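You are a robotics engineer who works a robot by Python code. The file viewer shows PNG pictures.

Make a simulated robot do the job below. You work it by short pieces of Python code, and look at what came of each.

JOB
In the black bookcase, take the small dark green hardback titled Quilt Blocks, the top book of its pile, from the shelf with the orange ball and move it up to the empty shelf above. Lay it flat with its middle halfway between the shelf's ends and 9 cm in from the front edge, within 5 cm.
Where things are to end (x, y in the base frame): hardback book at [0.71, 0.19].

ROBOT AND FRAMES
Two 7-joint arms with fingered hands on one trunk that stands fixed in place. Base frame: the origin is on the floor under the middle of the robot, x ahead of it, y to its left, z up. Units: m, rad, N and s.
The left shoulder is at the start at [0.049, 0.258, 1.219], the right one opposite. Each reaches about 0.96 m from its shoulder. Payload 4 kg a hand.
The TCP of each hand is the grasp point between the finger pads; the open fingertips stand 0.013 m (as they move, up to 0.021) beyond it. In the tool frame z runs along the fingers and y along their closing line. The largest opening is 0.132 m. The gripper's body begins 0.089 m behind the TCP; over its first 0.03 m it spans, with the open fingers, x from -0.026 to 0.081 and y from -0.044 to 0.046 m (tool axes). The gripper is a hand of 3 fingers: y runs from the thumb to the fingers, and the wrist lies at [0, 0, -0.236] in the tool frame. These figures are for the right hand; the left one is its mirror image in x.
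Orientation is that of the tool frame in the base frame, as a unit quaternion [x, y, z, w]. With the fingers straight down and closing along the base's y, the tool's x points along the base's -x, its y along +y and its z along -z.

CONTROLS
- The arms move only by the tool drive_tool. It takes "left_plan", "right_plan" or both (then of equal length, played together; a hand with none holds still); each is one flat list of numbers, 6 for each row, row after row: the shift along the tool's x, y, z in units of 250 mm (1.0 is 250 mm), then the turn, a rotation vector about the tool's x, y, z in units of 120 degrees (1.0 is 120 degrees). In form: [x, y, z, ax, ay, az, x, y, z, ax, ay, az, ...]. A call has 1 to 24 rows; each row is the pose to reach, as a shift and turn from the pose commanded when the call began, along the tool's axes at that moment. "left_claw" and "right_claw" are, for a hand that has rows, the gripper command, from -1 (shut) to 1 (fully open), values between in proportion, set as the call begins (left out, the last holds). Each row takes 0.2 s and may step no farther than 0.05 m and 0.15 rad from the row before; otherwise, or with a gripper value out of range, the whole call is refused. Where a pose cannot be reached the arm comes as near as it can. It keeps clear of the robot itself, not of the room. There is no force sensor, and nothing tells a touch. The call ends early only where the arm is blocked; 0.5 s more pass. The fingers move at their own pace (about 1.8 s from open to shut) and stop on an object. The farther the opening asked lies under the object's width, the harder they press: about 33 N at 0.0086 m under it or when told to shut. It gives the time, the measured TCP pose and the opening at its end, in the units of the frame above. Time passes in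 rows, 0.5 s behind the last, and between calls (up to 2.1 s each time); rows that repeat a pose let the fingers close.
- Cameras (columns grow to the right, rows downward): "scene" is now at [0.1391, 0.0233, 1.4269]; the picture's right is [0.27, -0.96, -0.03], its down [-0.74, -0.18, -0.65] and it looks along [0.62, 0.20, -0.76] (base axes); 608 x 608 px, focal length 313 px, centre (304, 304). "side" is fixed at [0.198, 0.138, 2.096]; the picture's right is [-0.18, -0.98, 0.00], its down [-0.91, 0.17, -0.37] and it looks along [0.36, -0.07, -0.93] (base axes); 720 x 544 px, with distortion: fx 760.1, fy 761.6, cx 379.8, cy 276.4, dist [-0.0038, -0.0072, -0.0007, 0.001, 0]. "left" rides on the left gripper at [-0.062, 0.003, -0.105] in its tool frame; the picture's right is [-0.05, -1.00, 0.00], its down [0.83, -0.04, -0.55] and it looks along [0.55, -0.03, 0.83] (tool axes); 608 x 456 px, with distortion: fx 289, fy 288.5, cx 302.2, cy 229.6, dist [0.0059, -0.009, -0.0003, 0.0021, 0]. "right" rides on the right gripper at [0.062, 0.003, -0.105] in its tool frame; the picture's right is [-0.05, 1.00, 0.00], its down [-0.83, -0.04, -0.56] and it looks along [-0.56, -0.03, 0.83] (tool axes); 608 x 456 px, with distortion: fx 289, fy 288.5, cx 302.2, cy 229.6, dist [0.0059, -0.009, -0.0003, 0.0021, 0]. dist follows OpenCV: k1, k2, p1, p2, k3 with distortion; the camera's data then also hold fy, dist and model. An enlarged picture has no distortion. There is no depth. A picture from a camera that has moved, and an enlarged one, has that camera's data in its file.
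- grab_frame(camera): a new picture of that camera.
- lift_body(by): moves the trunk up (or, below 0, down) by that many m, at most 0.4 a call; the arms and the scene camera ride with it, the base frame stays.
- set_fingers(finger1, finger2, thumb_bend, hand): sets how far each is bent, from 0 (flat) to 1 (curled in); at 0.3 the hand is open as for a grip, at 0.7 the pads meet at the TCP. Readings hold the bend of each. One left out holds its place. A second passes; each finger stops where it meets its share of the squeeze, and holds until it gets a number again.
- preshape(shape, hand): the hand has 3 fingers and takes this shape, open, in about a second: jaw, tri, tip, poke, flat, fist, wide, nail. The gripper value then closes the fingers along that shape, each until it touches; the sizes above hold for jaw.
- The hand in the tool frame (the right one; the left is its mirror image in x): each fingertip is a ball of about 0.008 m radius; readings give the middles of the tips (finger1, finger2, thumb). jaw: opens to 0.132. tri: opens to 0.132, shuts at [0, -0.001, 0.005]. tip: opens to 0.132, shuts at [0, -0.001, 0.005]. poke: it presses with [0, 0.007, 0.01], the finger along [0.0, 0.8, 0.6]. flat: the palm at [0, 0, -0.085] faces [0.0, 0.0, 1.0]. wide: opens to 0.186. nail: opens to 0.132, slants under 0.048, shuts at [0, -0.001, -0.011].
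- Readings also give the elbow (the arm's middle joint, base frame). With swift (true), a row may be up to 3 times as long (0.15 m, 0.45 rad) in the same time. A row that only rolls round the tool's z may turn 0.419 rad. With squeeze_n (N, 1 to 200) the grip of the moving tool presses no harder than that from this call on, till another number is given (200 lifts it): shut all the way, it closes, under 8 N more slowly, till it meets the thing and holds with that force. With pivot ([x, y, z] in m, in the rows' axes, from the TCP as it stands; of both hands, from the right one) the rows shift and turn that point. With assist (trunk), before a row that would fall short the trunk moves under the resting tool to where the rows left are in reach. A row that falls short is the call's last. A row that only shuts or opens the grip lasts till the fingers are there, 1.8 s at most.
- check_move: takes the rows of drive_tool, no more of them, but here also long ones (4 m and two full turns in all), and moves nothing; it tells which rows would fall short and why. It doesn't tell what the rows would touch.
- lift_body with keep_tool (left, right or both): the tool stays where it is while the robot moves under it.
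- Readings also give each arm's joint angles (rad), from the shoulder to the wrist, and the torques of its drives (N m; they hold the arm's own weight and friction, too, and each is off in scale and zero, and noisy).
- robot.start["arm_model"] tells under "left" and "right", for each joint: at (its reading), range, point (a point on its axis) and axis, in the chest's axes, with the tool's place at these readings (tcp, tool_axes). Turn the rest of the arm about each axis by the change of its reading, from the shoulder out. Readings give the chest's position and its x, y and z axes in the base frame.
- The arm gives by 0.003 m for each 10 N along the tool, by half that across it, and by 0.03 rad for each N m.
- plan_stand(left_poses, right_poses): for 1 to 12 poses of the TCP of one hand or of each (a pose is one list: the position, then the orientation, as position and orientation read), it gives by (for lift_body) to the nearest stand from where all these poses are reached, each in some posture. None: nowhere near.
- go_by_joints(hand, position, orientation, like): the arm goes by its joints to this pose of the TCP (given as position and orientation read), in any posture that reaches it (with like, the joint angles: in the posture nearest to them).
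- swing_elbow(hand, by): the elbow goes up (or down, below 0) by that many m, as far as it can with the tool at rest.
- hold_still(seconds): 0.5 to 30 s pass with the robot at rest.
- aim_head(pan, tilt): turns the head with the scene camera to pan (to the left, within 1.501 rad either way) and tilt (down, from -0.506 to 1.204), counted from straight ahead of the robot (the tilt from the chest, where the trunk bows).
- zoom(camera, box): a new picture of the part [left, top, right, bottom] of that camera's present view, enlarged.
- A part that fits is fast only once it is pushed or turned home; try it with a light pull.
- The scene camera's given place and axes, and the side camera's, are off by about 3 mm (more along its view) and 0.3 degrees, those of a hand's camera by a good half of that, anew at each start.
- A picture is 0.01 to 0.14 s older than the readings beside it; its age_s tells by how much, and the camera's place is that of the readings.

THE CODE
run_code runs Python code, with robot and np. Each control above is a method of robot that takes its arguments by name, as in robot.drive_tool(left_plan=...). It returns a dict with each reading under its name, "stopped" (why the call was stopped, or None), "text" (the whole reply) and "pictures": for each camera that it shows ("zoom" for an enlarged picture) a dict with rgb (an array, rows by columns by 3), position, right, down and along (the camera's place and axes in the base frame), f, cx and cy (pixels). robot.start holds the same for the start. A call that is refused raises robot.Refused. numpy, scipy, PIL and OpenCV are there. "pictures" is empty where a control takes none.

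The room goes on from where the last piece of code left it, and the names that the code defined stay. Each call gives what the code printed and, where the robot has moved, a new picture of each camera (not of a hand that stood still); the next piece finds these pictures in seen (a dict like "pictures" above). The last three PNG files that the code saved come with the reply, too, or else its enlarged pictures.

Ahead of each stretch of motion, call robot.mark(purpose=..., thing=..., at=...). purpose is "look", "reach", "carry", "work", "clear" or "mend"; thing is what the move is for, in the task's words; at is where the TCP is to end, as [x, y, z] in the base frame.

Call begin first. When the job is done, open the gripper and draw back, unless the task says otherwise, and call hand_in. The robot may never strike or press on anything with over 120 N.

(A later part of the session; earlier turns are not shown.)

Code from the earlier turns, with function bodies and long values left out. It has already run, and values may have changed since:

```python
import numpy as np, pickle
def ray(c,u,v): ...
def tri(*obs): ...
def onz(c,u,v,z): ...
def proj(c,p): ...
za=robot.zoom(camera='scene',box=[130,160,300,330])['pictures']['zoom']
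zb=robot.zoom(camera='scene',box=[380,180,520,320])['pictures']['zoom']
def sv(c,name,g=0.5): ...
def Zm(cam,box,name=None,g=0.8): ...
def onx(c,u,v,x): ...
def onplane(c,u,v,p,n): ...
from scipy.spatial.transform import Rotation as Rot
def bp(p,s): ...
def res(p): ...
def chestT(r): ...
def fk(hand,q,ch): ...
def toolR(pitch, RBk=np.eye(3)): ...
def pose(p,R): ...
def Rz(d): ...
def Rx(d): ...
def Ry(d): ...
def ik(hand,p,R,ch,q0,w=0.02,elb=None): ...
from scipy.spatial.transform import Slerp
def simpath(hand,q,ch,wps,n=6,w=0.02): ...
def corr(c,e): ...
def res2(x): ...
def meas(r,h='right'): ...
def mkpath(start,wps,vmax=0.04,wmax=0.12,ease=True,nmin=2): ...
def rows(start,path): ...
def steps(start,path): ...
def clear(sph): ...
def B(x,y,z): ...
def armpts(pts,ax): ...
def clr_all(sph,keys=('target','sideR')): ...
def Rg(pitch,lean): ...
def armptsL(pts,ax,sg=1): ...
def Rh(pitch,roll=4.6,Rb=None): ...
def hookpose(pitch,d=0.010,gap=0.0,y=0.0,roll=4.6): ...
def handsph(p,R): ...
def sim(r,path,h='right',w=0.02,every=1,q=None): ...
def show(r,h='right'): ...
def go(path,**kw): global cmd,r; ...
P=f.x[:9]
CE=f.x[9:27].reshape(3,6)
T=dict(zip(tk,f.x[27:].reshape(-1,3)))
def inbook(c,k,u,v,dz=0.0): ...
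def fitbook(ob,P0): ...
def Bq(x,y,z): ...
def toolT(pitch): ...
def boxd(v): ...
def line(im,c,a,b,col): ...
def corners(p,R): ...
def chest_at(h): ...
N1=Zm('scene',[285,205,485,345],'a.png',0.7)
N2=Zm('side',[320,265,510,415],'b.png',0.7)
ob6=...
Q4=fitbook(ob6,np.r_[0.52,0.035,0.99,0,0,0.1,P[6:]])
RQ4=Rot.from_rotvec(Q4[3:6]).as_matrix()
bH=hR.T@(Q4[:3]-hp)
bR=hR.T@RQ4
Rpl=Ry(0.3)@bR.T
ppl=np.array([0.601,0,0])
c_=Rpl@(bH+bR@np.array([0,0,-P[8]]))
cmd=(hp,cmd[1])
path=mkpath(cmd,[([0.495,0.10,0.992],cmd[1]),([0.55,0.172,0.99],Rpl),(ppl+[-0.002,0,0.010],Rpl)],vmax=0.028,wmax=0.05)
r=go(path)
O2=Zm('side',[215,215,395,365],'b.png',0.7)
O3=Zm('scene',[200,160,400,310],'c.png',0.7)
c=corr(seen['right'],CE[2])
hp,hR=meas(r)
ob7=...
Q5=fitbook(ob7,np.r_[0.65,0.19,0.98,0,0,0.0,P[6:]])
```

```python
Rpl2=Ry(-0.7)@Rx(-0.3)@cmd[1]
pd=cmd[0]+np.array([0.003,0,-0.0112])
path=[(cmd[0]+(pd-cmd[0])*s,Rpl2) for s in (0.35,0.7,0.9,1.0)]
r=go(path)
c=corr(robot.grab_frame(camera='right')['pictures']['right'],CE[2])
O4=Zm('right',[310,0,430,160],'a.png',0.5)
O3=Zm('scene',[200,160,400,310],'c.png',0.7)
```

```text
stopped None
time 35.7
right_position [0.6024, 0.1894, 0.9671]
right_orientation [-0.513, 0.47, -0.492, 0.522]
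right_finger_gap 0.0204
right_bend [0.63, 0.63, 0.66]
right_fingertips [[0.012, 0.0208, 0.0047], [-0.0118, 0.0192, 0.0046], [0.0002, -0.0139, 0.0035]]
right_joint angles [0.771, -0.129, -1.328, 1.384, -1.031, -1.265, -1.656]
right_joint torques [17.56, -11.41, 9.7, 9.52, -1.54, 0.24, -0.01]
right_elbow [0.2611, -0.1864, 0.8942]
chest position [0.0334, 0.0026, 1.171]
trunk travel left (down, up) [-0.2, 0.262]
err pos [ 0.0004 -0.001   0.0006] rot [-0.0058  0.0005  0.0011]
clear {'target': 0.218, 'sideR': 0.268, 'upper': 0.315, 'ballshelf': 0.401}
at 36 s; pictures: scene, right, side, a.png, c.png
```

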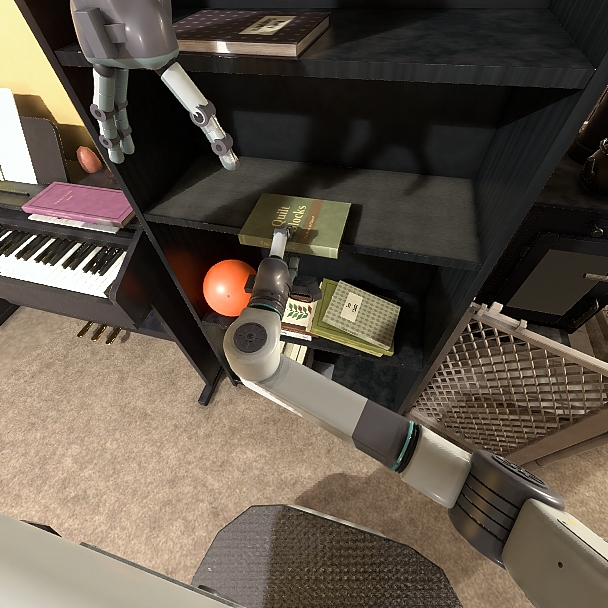

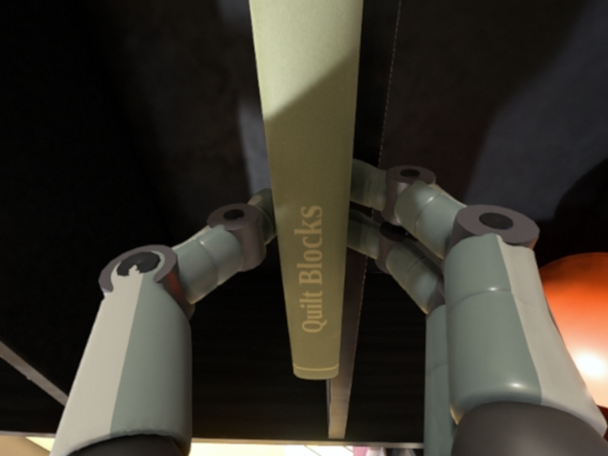

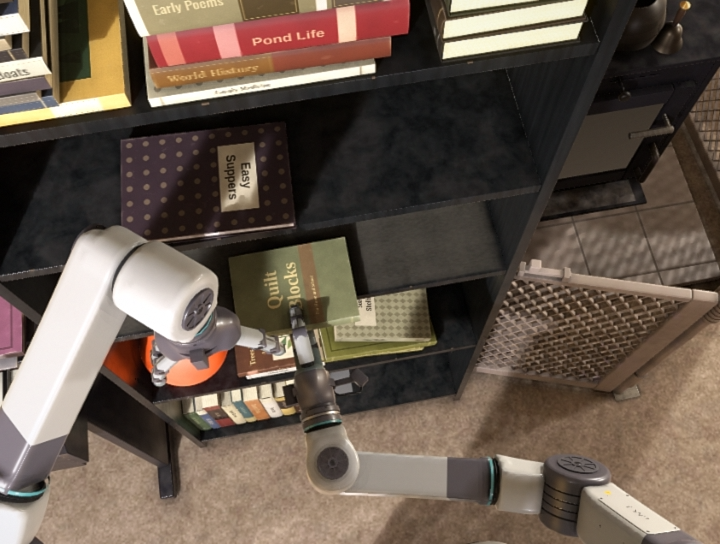

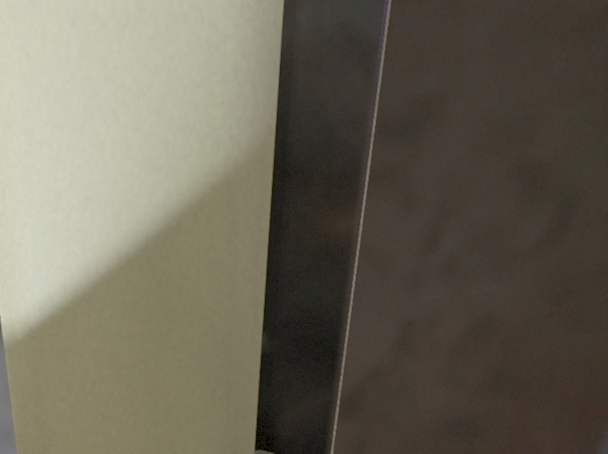

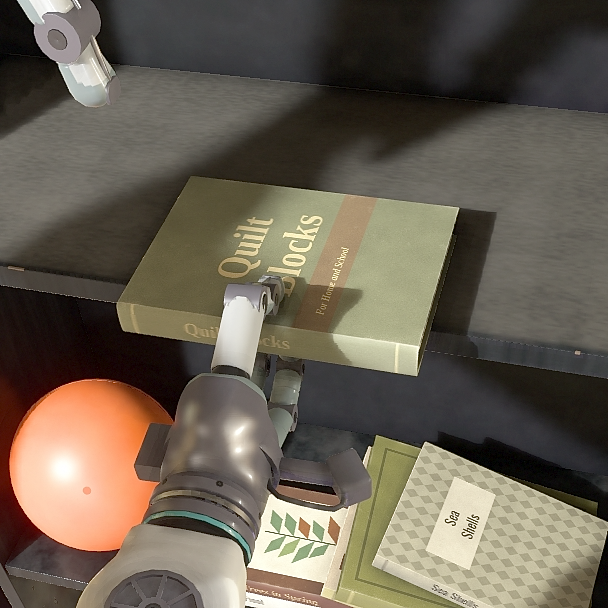

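```python
Rpu=toolT(18)
tipm=np.array([0,0.0345,0.0045])
def pushpose(x,y=0.19,z=0.9635): return np.array([x,y,z])-Rpu@tipm
pp0=pushpose(0.556)
sl=Slerp([0,1],Rot.from_matrix([cmd[1],Rpu]))
p0=cmd[0]
path=mkpath(cmd,[(p0+[-0.03,0,-0.001],sl(0.05).as_matrix()),(p0+[-0.052,0,0.006],sl(0.35).as_matrix()),(pp0,Rpu)],vmax=0.016,wmax=0.08)
print(len(path))
for p,R in path: print((p+R@tipm).round(3),(p+R@(tipm*[1,-1,1])).round(3))
sim(r,path+[(pushpose(0.631),Rpu)],every=3)
chk=robot.check_move(right_plan=rows(cmd,path+[(pushpose(0.631),Rpu)]))['text'];print(chk)
```

```text
9
[0.601 0.191 0.932] [0.599 0.191 1.001]
[0.587 0.19  0.931] [0.586 0.191 1.   ]
[0.574 0.19  0.931] [0.573 0.191 1.   ]
[0.556 0.19  0.935] [0.56  0.191 1.004]
[0.55 0.19 0.94] [0.559 0.191 1.009]
[0.549 0.19  0.947] [0.562 0.191 1.014]
[0.55  0.19  0.954] [0.567 0.19  1.021]
[0.554 0.19  0.961] [0.574 0.19  1.027]
[0.556 0.19  0.964] [0.577 0.19  1.029]
0 [0.595 0.19  0.966] [ 0.77 -0.13 -1.33  1.38 -1.04 -1.27 -1.65] 0.0 E [ 0.26  -0.182  0.894] W [0.36  0.173 0.959] (0.22, 'target') (0.034, 'target')
3 [0.553 0.19  0.97 ] [ 0.7  -0.15 -1.34  1.49 -1.   -1.37 -1.76] 0.0 E [ 0.239 -0.175  0.882] W [0.318 0.178 0.982] (0.264, 'target') (0.066, 'target')
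6 [0.554 0.19  0.989] [ 0.68 -0.26 -1.25  1.54 -0.84 -1.47 -1.95] 0.0 E [ 0.231 -0.141  0.89 ] W [0.325 0.187 1.047] (0.269, 'target') (0.071, 'target')
9 [0.637 0.19  0.998] [ 0.81 -0.33 -1.11  1.36 -0.71 -1.38 -1.99] 0.0 E [ 0.264 -0.121  0.922] W [0.413 0.19  1.071] (0.193, 'target') (-0.003, 'target')
every row is in reach
right fingertips at the last pose, as now bent (base frame): [[0.634, 0.177, 0.976], [0.635, 0.201, 0.977], [0.643, 0.189, 1.01]]
at 36 s; pictures: scene, side
```

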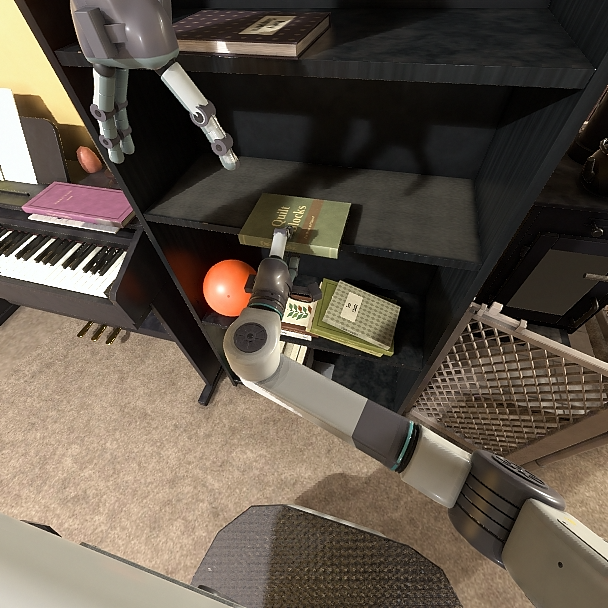

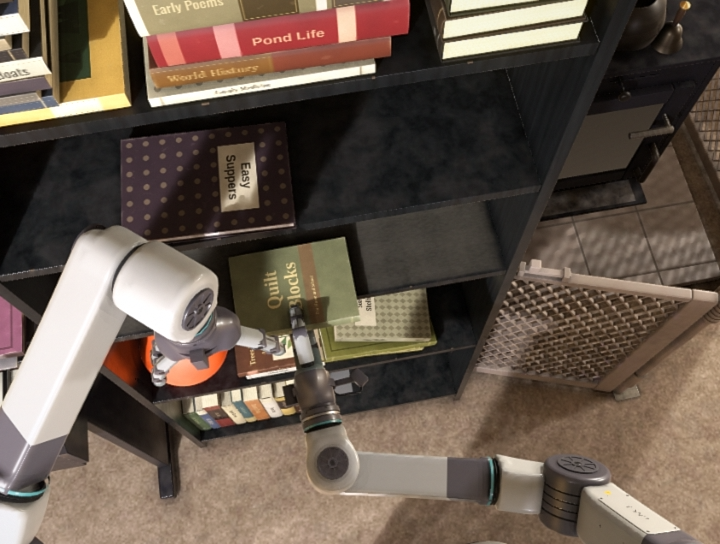

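```python
robot.mark(purpose='clear',thing='hardback book Quilt Blocks',at=[float(x) for x in pp0.round(3)])
r=go([cmd],right_claw=-0.2)
```

```text
stopped None
time 37.0
right_position [0.6014, 0.19, 0.9679]
right_orientation [-0.513, 0.47, -0.492, 0.522]
right_finger_gap 0.0532
right_bend [0.53, 0.54, 0.54]
right_fingertips [[0.0121, 0.0352, 0.0054], [-0.0111, 0.0347, 0.0057], [0.0006, -0.0353, 0.0034]]
right_joint angles [0.773, -0.133, -1.328, 1.382, -1.031, -1.265, -1.658]
right_joint torques [15.52, -9.48, 9.26, 8.68, -0.86, 0.1, -0.05]
right_elbow [0.2644, -0.1809, 0.8965]
chest position [0.0331, 0.0025, 1.171]
trunk travel left (down, up) [-0.2, 0.262]
err pos [-0.0006 -0.0004  0.0014] rot [-0.0058  0.0005  0.0011]
clear {'target': 0.219, 'sideR': 0.268, 'upper': 0.314, 'ballshelf': 0.402}
at 37 s; pictures: scene, right, side
```

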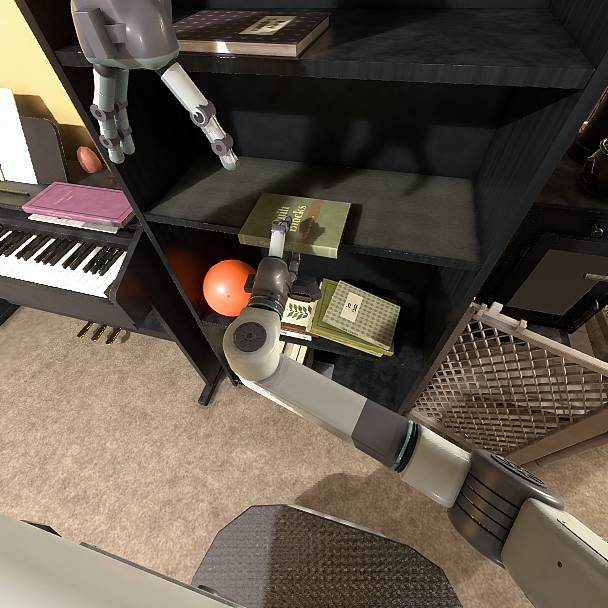

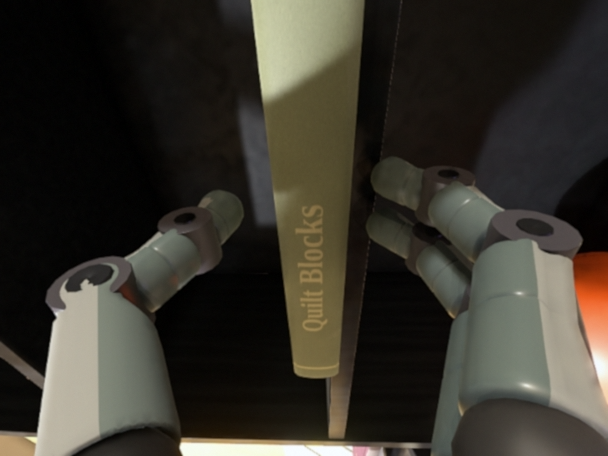

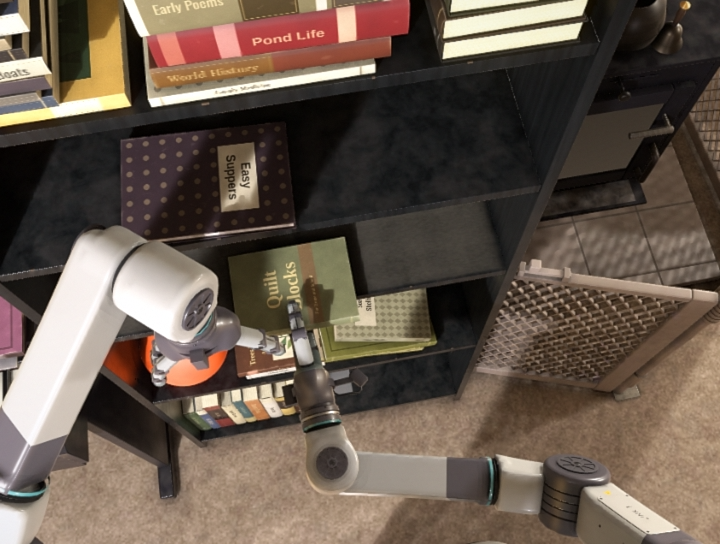

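```python
tipm=np.array([0,0.035,0.0055])
pp0=pushpose(0.556,z=0.9645)
path=mkpath(cmd,[(p0+[-0.03,0,-0.001],sl(0.05).as_matrix()),(p0+[-0.052,0,0.006],sl(0.35).as_matrix()),(pp0,Rpu)],vmax=0.016,wmax=0.08)
robot.mark(purpose='reach',thing='hardback book Quilt Blocks (its spine, to push it in)',at=[float(x) for x in pp0.round(3)])
r=go(path)
hp,hR=meas(r);print([(hp+hR@np.array(t)).round(4) for t in r['right_fingertips']])
O2=Zm('side',[215,215,395,365],'b.png',0.7)
O3=Zm('scene',[200,160,400,310],'c.png',0.7)
```

```text
stopped None
time 39.7
right_position [0.5603, 0.1913, 0.999]
right_orientation [-0.572, 0.573, -0.417, 0.413]
right_finger_gap 0.053
right_bend [0.54, 0.54, 0.54]
right_fingertips [[0.0121, 0.0352, 0.0054], [-0.0117, 0.0347, 0.0051], [0.0006, -0.0353, 0.0034]]
right_joint angles [0.913, -0.216, -1.367, 1.58, -0.557, -1.663, -1.862]
right_joint torques [15.68, -10.18, 10.31, 7.88, -1.13, 0.28, 0.0]
right_elbow [0.2916, -0.1563, 0.9298]
chest position [0.0332, 0.0027, 1.1708]
trunk travel left (down, up) [-0.2, 0.262]
err pos [-0.0013  0.0013 -0.0005] rot [-0.0037  0.0022 -0.0045]
clear {'target': 0.257, 'sideR': 0.266, 'upper': 0.272, 'ballshelf': 0.459}
[array([0.5544, 0.1791, 0.9639]), array([0.5544, 0.2029, 0.9644]), array([0.5745, 0.1908, 1.0315])]
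at 40 s; pictures: scene, right, side, b.png, c.png
```

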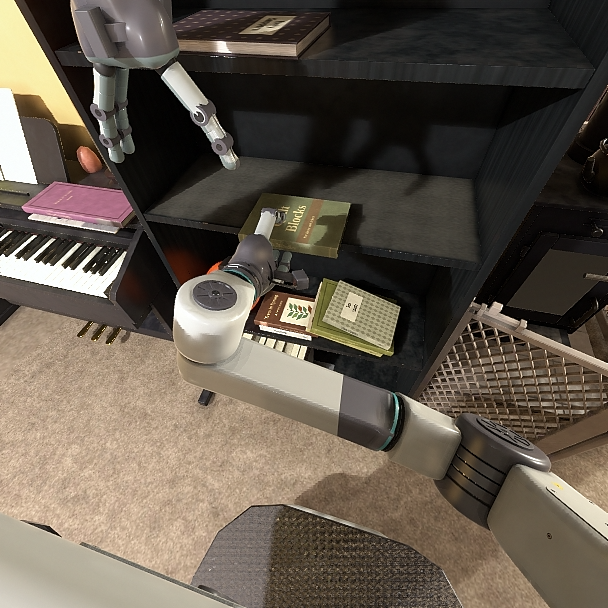

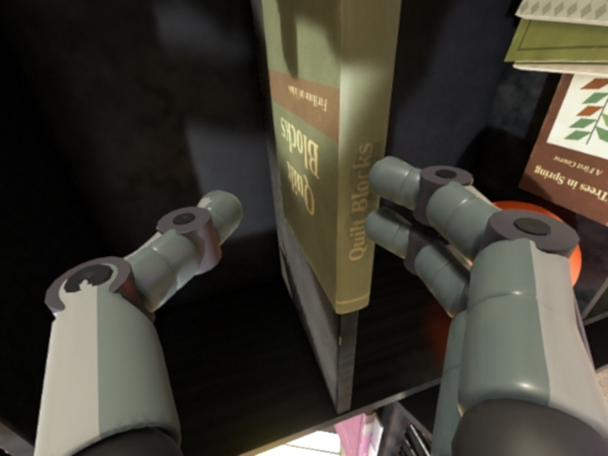

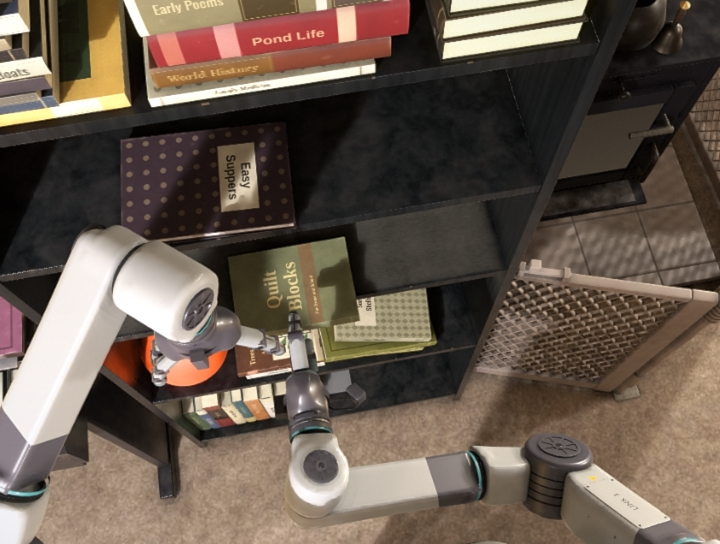

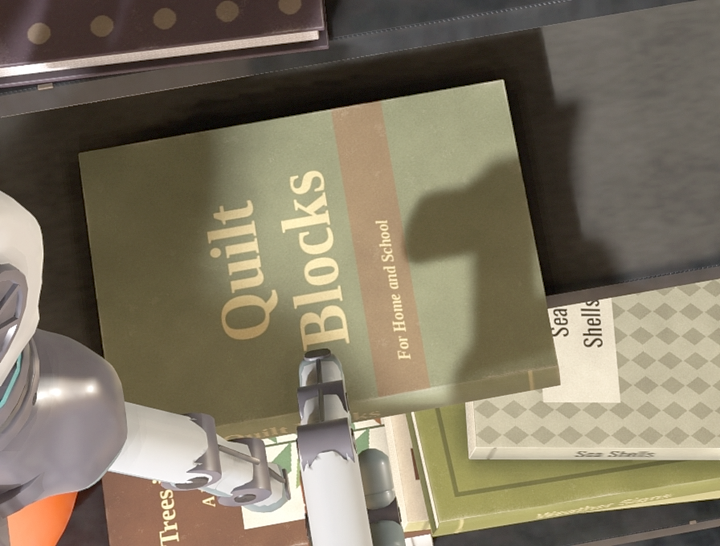

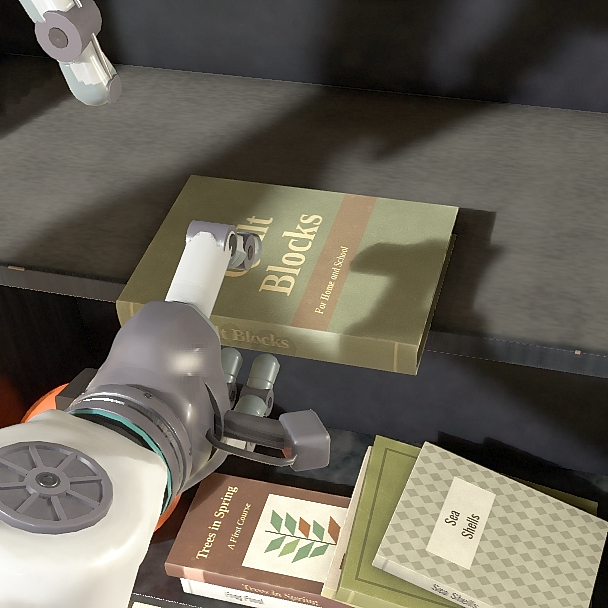

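```python
ob8=[(O3,0,116,301,(-1,1,0)),(O3,0,191,175,(1,1,0)),(O3,0,459,207,(1,-1,0)),(O3,0,419,345,(-1,-1,0)),(O3,0,416,374,(-1,-1,-1)),
     (O2,1,79,153,(1,1,0)),(O2,1,503,80,(1,-1,0)),(O2,1,558,366,(-1,-1,0)),(seen['right'],2,336,312,(-1,1,0)),(seen['right'],2,368,304,(-1,1,-1))]
Q6=fitbook(ob8,np.r_[0.65,0.19,0.974,0,0,0.0,P[6:]]);print(Q6.round(4),np.degrees(Q6[3:6]).round(1))
off=meas(r)[0]-cmd[0]
xt=0.7112-P[6]/2-0.002-0.007
pe=pushpose(xt,y=Q6[1],z=0.9645)-off*0.5
path=mkpath(cmd,[(pe,Rpu)],vmax=0.009)
print(len(path),pe)
robot.mark(purpose='work',thing='hardback book Quilt Blocks (push it in to its place)',at=[float(x) for x in pe.round(3)])
r=go(path)
hp,hR=meas(r);print([(hp+hR@np.array(t)).round(4) for t in r['right_fingertips']])
O2=Zm('side',[215,205,395,355],'b.png',0.7)
O3=Zm('scene',[200,140,400,290],'c.png',0.7)
```

```text
res 0.0009
[ 0.6492  0.1892  0.9739 -0.0023  0.0113  0.0058  0.1382  0.1891  0.0233] [-0.1  0.6  0.3]
11 [0.63931906 0.18856336 0.99972986]
stopped None
time 42.2
right_position [0.6381, 0.1892, 1.0]
right_orientation [-0.572, 0.573, -0.417, 0.413]
right_finger_gap 0.053
right_bend [0.54, 0.54, 0.54]
right_fingertips [[0.0121, 0.0352, 0.0054], [-0.0117, 0.0347, 0.0051], [0.0006, -0.0353, 0.0034]]
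right_joint angles [0.998, -0.222, -1.285, 1.414, -0.482, -1.504, -1.852]
right_joint torques [18.36, -8.05, 10.94, 7.45, -1.12, 0.28, -0.09]
right_elbow [0.3144, -0.1544, 0.9489]
chest position [0.0332, 0.0026, 1.1708]
trunk travel left (down, up) [-0.2, 0.262]
err pos [-0.0012  0.0006  0.0003] rot [-0.0037  0.0022 -0.0045]
clear {'target': 0.2, 'sideR': 0.234, 'upper': 0.204, 'ballshelf': 0.45}
[array([0.6322, 0.177 , 0.9649]), array([0.6322, 0.2008, 0.9654]), array([0.6523, 0.1887, 1.0325])]
at 42 s; pictures: scene, right, side, b.png, c.png
```

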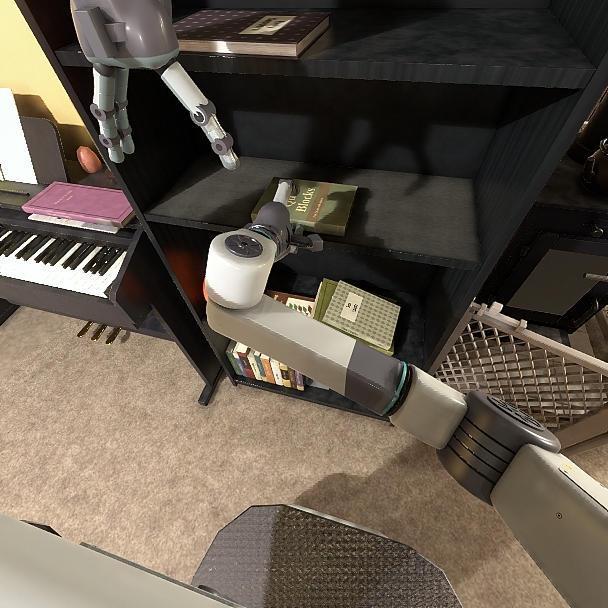

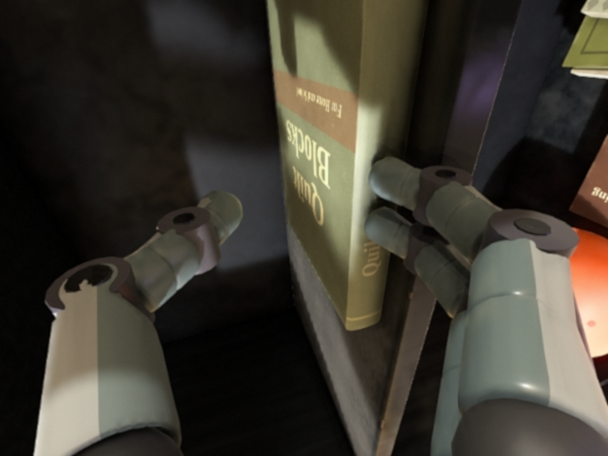

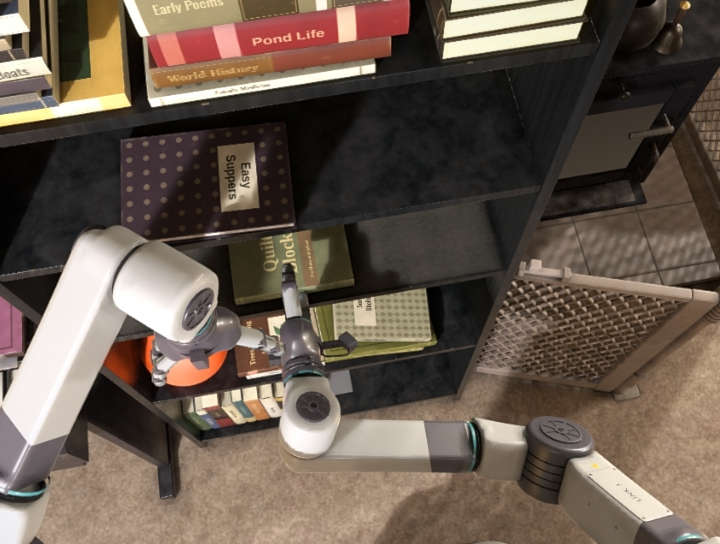

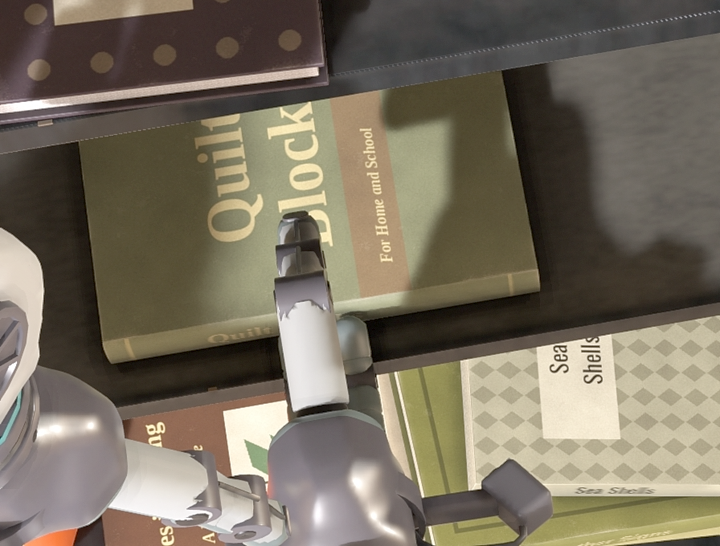

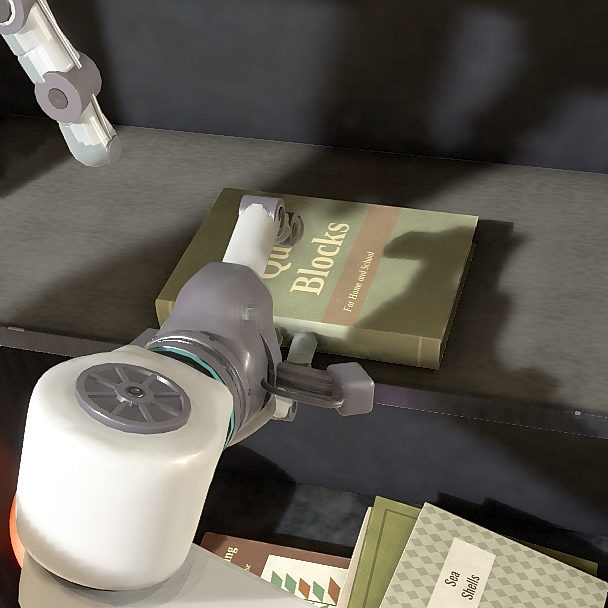

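```python
ob9=[(O3,0,155,299,(-1,1,0)),(O3,0,223,188,(1,1,0)),(O3,0,479,216,(1,-1,0)),(O3,0,441,339,(-1,-1,0)),(O3,0,438,369,(-1,-1,-1)),
     (O2,1,103,341,(-1,1,0)),(O2,1,538,268,(-1,-1,0)),(O2,1,539,292,(-1,-1,-1)),(seen['right'],2,345,328,(-1,1,0)),(seen['right'],2,379,320,(-1,1,-1))]
Q7=fitbook(ob9,np.r_[0.71,0.19,0.974,0,0,0.0,P[6:]]);print(Q7.round(4),np.degrees(Q7[3:6]).round(1))
assert np.linalg.norm(Q7[:2]-[0.71,0.19])<0.01
p0=cmd[0];pend=np.array([0.52,0.03,1.03]);Rend=Rz(10)@toolT(22)
pa=[(p0+np.array(d),Rpu) for d in ((-0.008,0,0.001),(-0.028,0,0.005),(-0.052,-0.004,0.010))]
pb=mkpath(pa[-1],[([0.545,0.13,1.022],Rz(4)@toolT(20)),(pend,Rend)],vmax=0.035)
sim(r,pa+pb,every=2)
chk=robot.check_move(right_plan=rows(cmd,pa+pb))['text'];print(chk)
assert 'every row is in reach' in chk
robot.mark(purpose='clear',thing='hardback book Quilt Blocks',at=[float(x) for x in pend])
r=go(pa)
r=go(pb,right_claw=1)
U1=Zm('scene',[130,130,500,400],'a.png',0.7)
U2=Zm('side',[130,200,480,400],'b.png',0.7)
```

```text
res 0.0012
[ 0.7121  0.187   0.9736 -0.003   0.013  -0.0055  0.1382  0.1891  0.0233] [-0.2  0.7 -0.3]
0 [0.631 0.189 1.001] [ 0.99 -0.22 -1.29  1.42 -0.49 -1.5  -1.85] 0.0 E [ 0.31  -0.154  0.949] W [0.407 0.189 1.074] (0.2, 'target') (-0.001, 'target')
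2 [0.587 0.185 1.01 ] [ 0.95 -0.21 -1.32  1.54 -0.52 -1.61 -1.87] 0.0 E [ 0.3   -0.157  0.937] W [0.363 0.185 1.083] (0.24, 'target') (0.042, 'target')
4 [0.555 0.149 1.019] [ 0.9  -0.1  -1.32  1.77 -0.51 -1.67 -1.95] 0.0 E [ 0.294 -0.191  0.919] W [0.333 0.138 1.097] (0.255, 'target') (0.075, 'target')
6 [0.531 0.094 1.026] [ 0.84  0.05 -1.29  2.03 -0.47 -1.69 -2.04] 0.0 E [ 0.285 -0.244  0.903] W [0.312 0.069 1.11 ] (0.262, 'sideR') (0.1, 'target')
8 [0.521 0.04  1.03 ] [ 0.79  0.21 -1.23  2.23 -0.41 -1.67 -2.11] 0.0 E [ 0.272 -0.299  0.895] W [0.304 0.004 1.118] (0.273, 'sideR') (0.111, 'target')
9 [0.52 0.03 1.03] [ 0.78  0.24 -1.22  2.26 -0.39 -1.66 -2.12] 0.0 E [ 0.269 -0.31   0.895] W [ 0.304 -0.008  1.119] (0.275, 'sideR') (0.112, 'target')
every row is in reach
right fingertips at the last pose, as now bent (base frame): [[0.512, 0.016, 0.996], [0.509, 0.04, 0.997], [0.535, 0.033, 1.062]]
stopped None
time 43.3
right_position [0.5891, 0.1847, 1.0084]
right_orientation [-0.572, 0.573, -0.417, 0.414]
right_finger_gap 0.0532
right_bend [0.54, 0.54, 0.54]
right_fingertips [[0.0121, 0.0352, 0.0054], [-0.0117, 0.0347, 0.0051], [0.0006, -0.0353, 0.0034]]
right_joint angles [0.946, -0.208, -1.323, 1.553, -0.527, -1.618, -1.878]
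right_joint torques [16.77, -10.13, 10.41, 7.31, -1.08, 0.22, -0.02]
right_elbow [0.2974, -0.1604, 0.9368]
chest position [0.033, 0.0025, 1.1709]
trunk travel left (down, up) [-0.2, 0.262]
err pos [ 0.0018  0.0001 -0.0013] rot [-0.0026  0.001  -0.0036]
clear {'target': 0.242, 'sideR': 0.253, 'upper': 0.244, 'ballshelf': 0.457}
stopped None
time 45.2
right_position [0.5177, 0.0291, 1.0314]
right_orientation [0.635, -0.533, 0.36, -0.427]
right_finger_gap 0.1321
right_bend [0.29, 0.3, 0.29]
right_fingertips [[0.0122, 0.0743, 0.0052], [-0.0117, 0.0741, 0.0051], [-0.0007, -0.0755, 0.0042]]
right_joint angles [0.785, 0.234, -1.227, 2.272, -0.403, -1.682, -2.128]
right_joint torques [14.7, -4.12, 10.05, 6.64, -0.95, 0.39, -0.09]
right_elbow [0.2706, -0.3082, 0.8949]
chest position [0.0334, 0.0015, 1.17]
trunk travel left (down, up) [-0.2, 0.262]
err pos [-0.0023 -0.0009  0.0014] rot [-0.0022  0.0008 -0.0017]
clear {'target': 0.286, 'sideR': 0.276, 'upper': 0.288, 'ballshelf': 0.471}
at 45 s; pictures: scene, right, side, a.png, b.png
```

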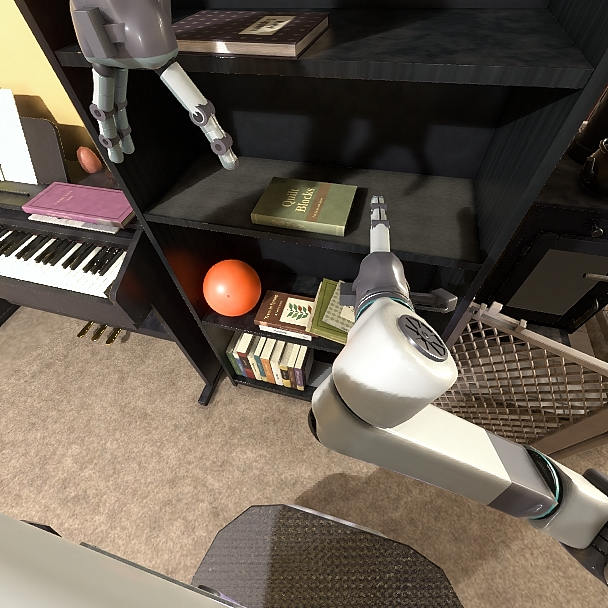

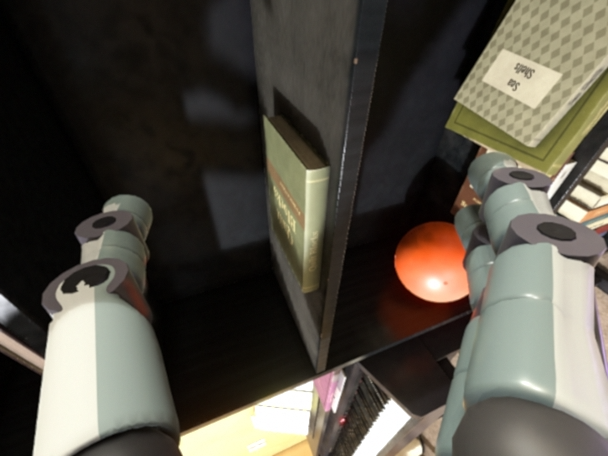

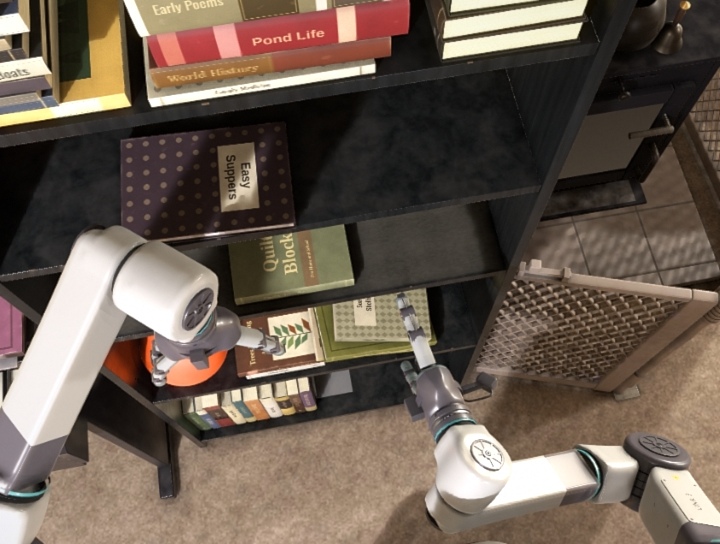

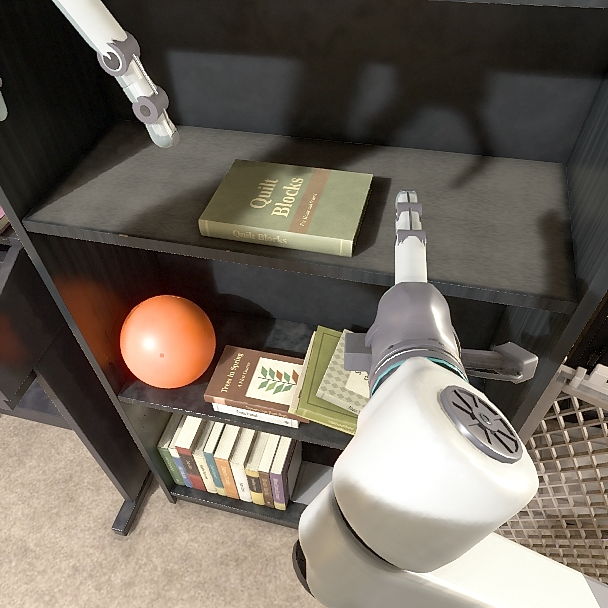

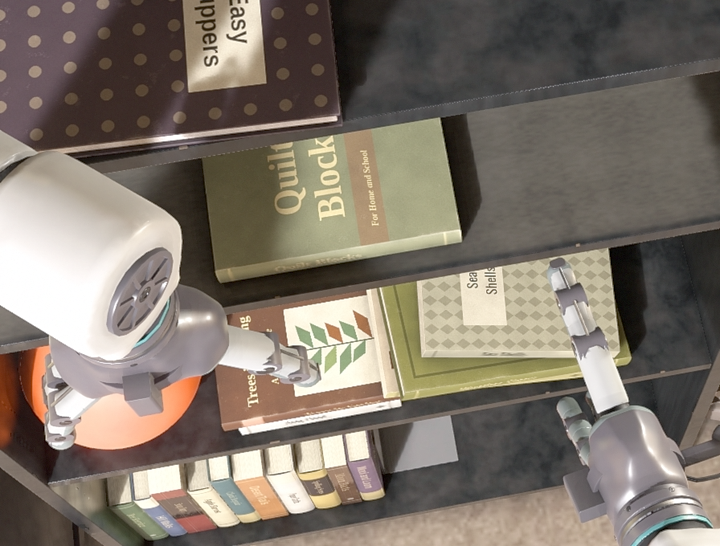

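```python
print('book corners',[onz(corr(U1,CE[0]),u,v,0.9735) for u,v in((198,220),(235,159),(373,174),(353,239))])
print('middle',np.mean([onz(corr(U1,CE[0]),u,v,0.9735) for u,v in((198,220),(235,159),(373,174),(353,239))],0).round(3))
print('Sea Shells corner px now (421,357), expected',proj(corr(U2,CE[1]),T['SSFLb']).round())
print('Weather Signs corner px now (403,397), expected',proj(corr(U2,CE[1]),T['WSFLb']).round())
print('ball',tri((seen['scene'],232,287),(seen['side'],189,349)))
```

```text
book corners [array([0.6439, 0.283 , 0.9735]), array([0.7808, 0.2816, 0.9735]), array([0.7809, 0.0918, 0.9735]), array([0.6474, 0.0926, 0.9735])]
middle [0.713 0.187 0.974]
Sea Shells corner px now (421,357), expected [421. 357.]
Weather Signs corner px now (403,397), expected [401. 401.]
ball (array([0.6814, 0.424 , 0.6667]), [0.0039, 0.0039])
at 45 s; pictures: none, as the robot has not moved
```

Request:
hand_in()

```text
Handed in.
```

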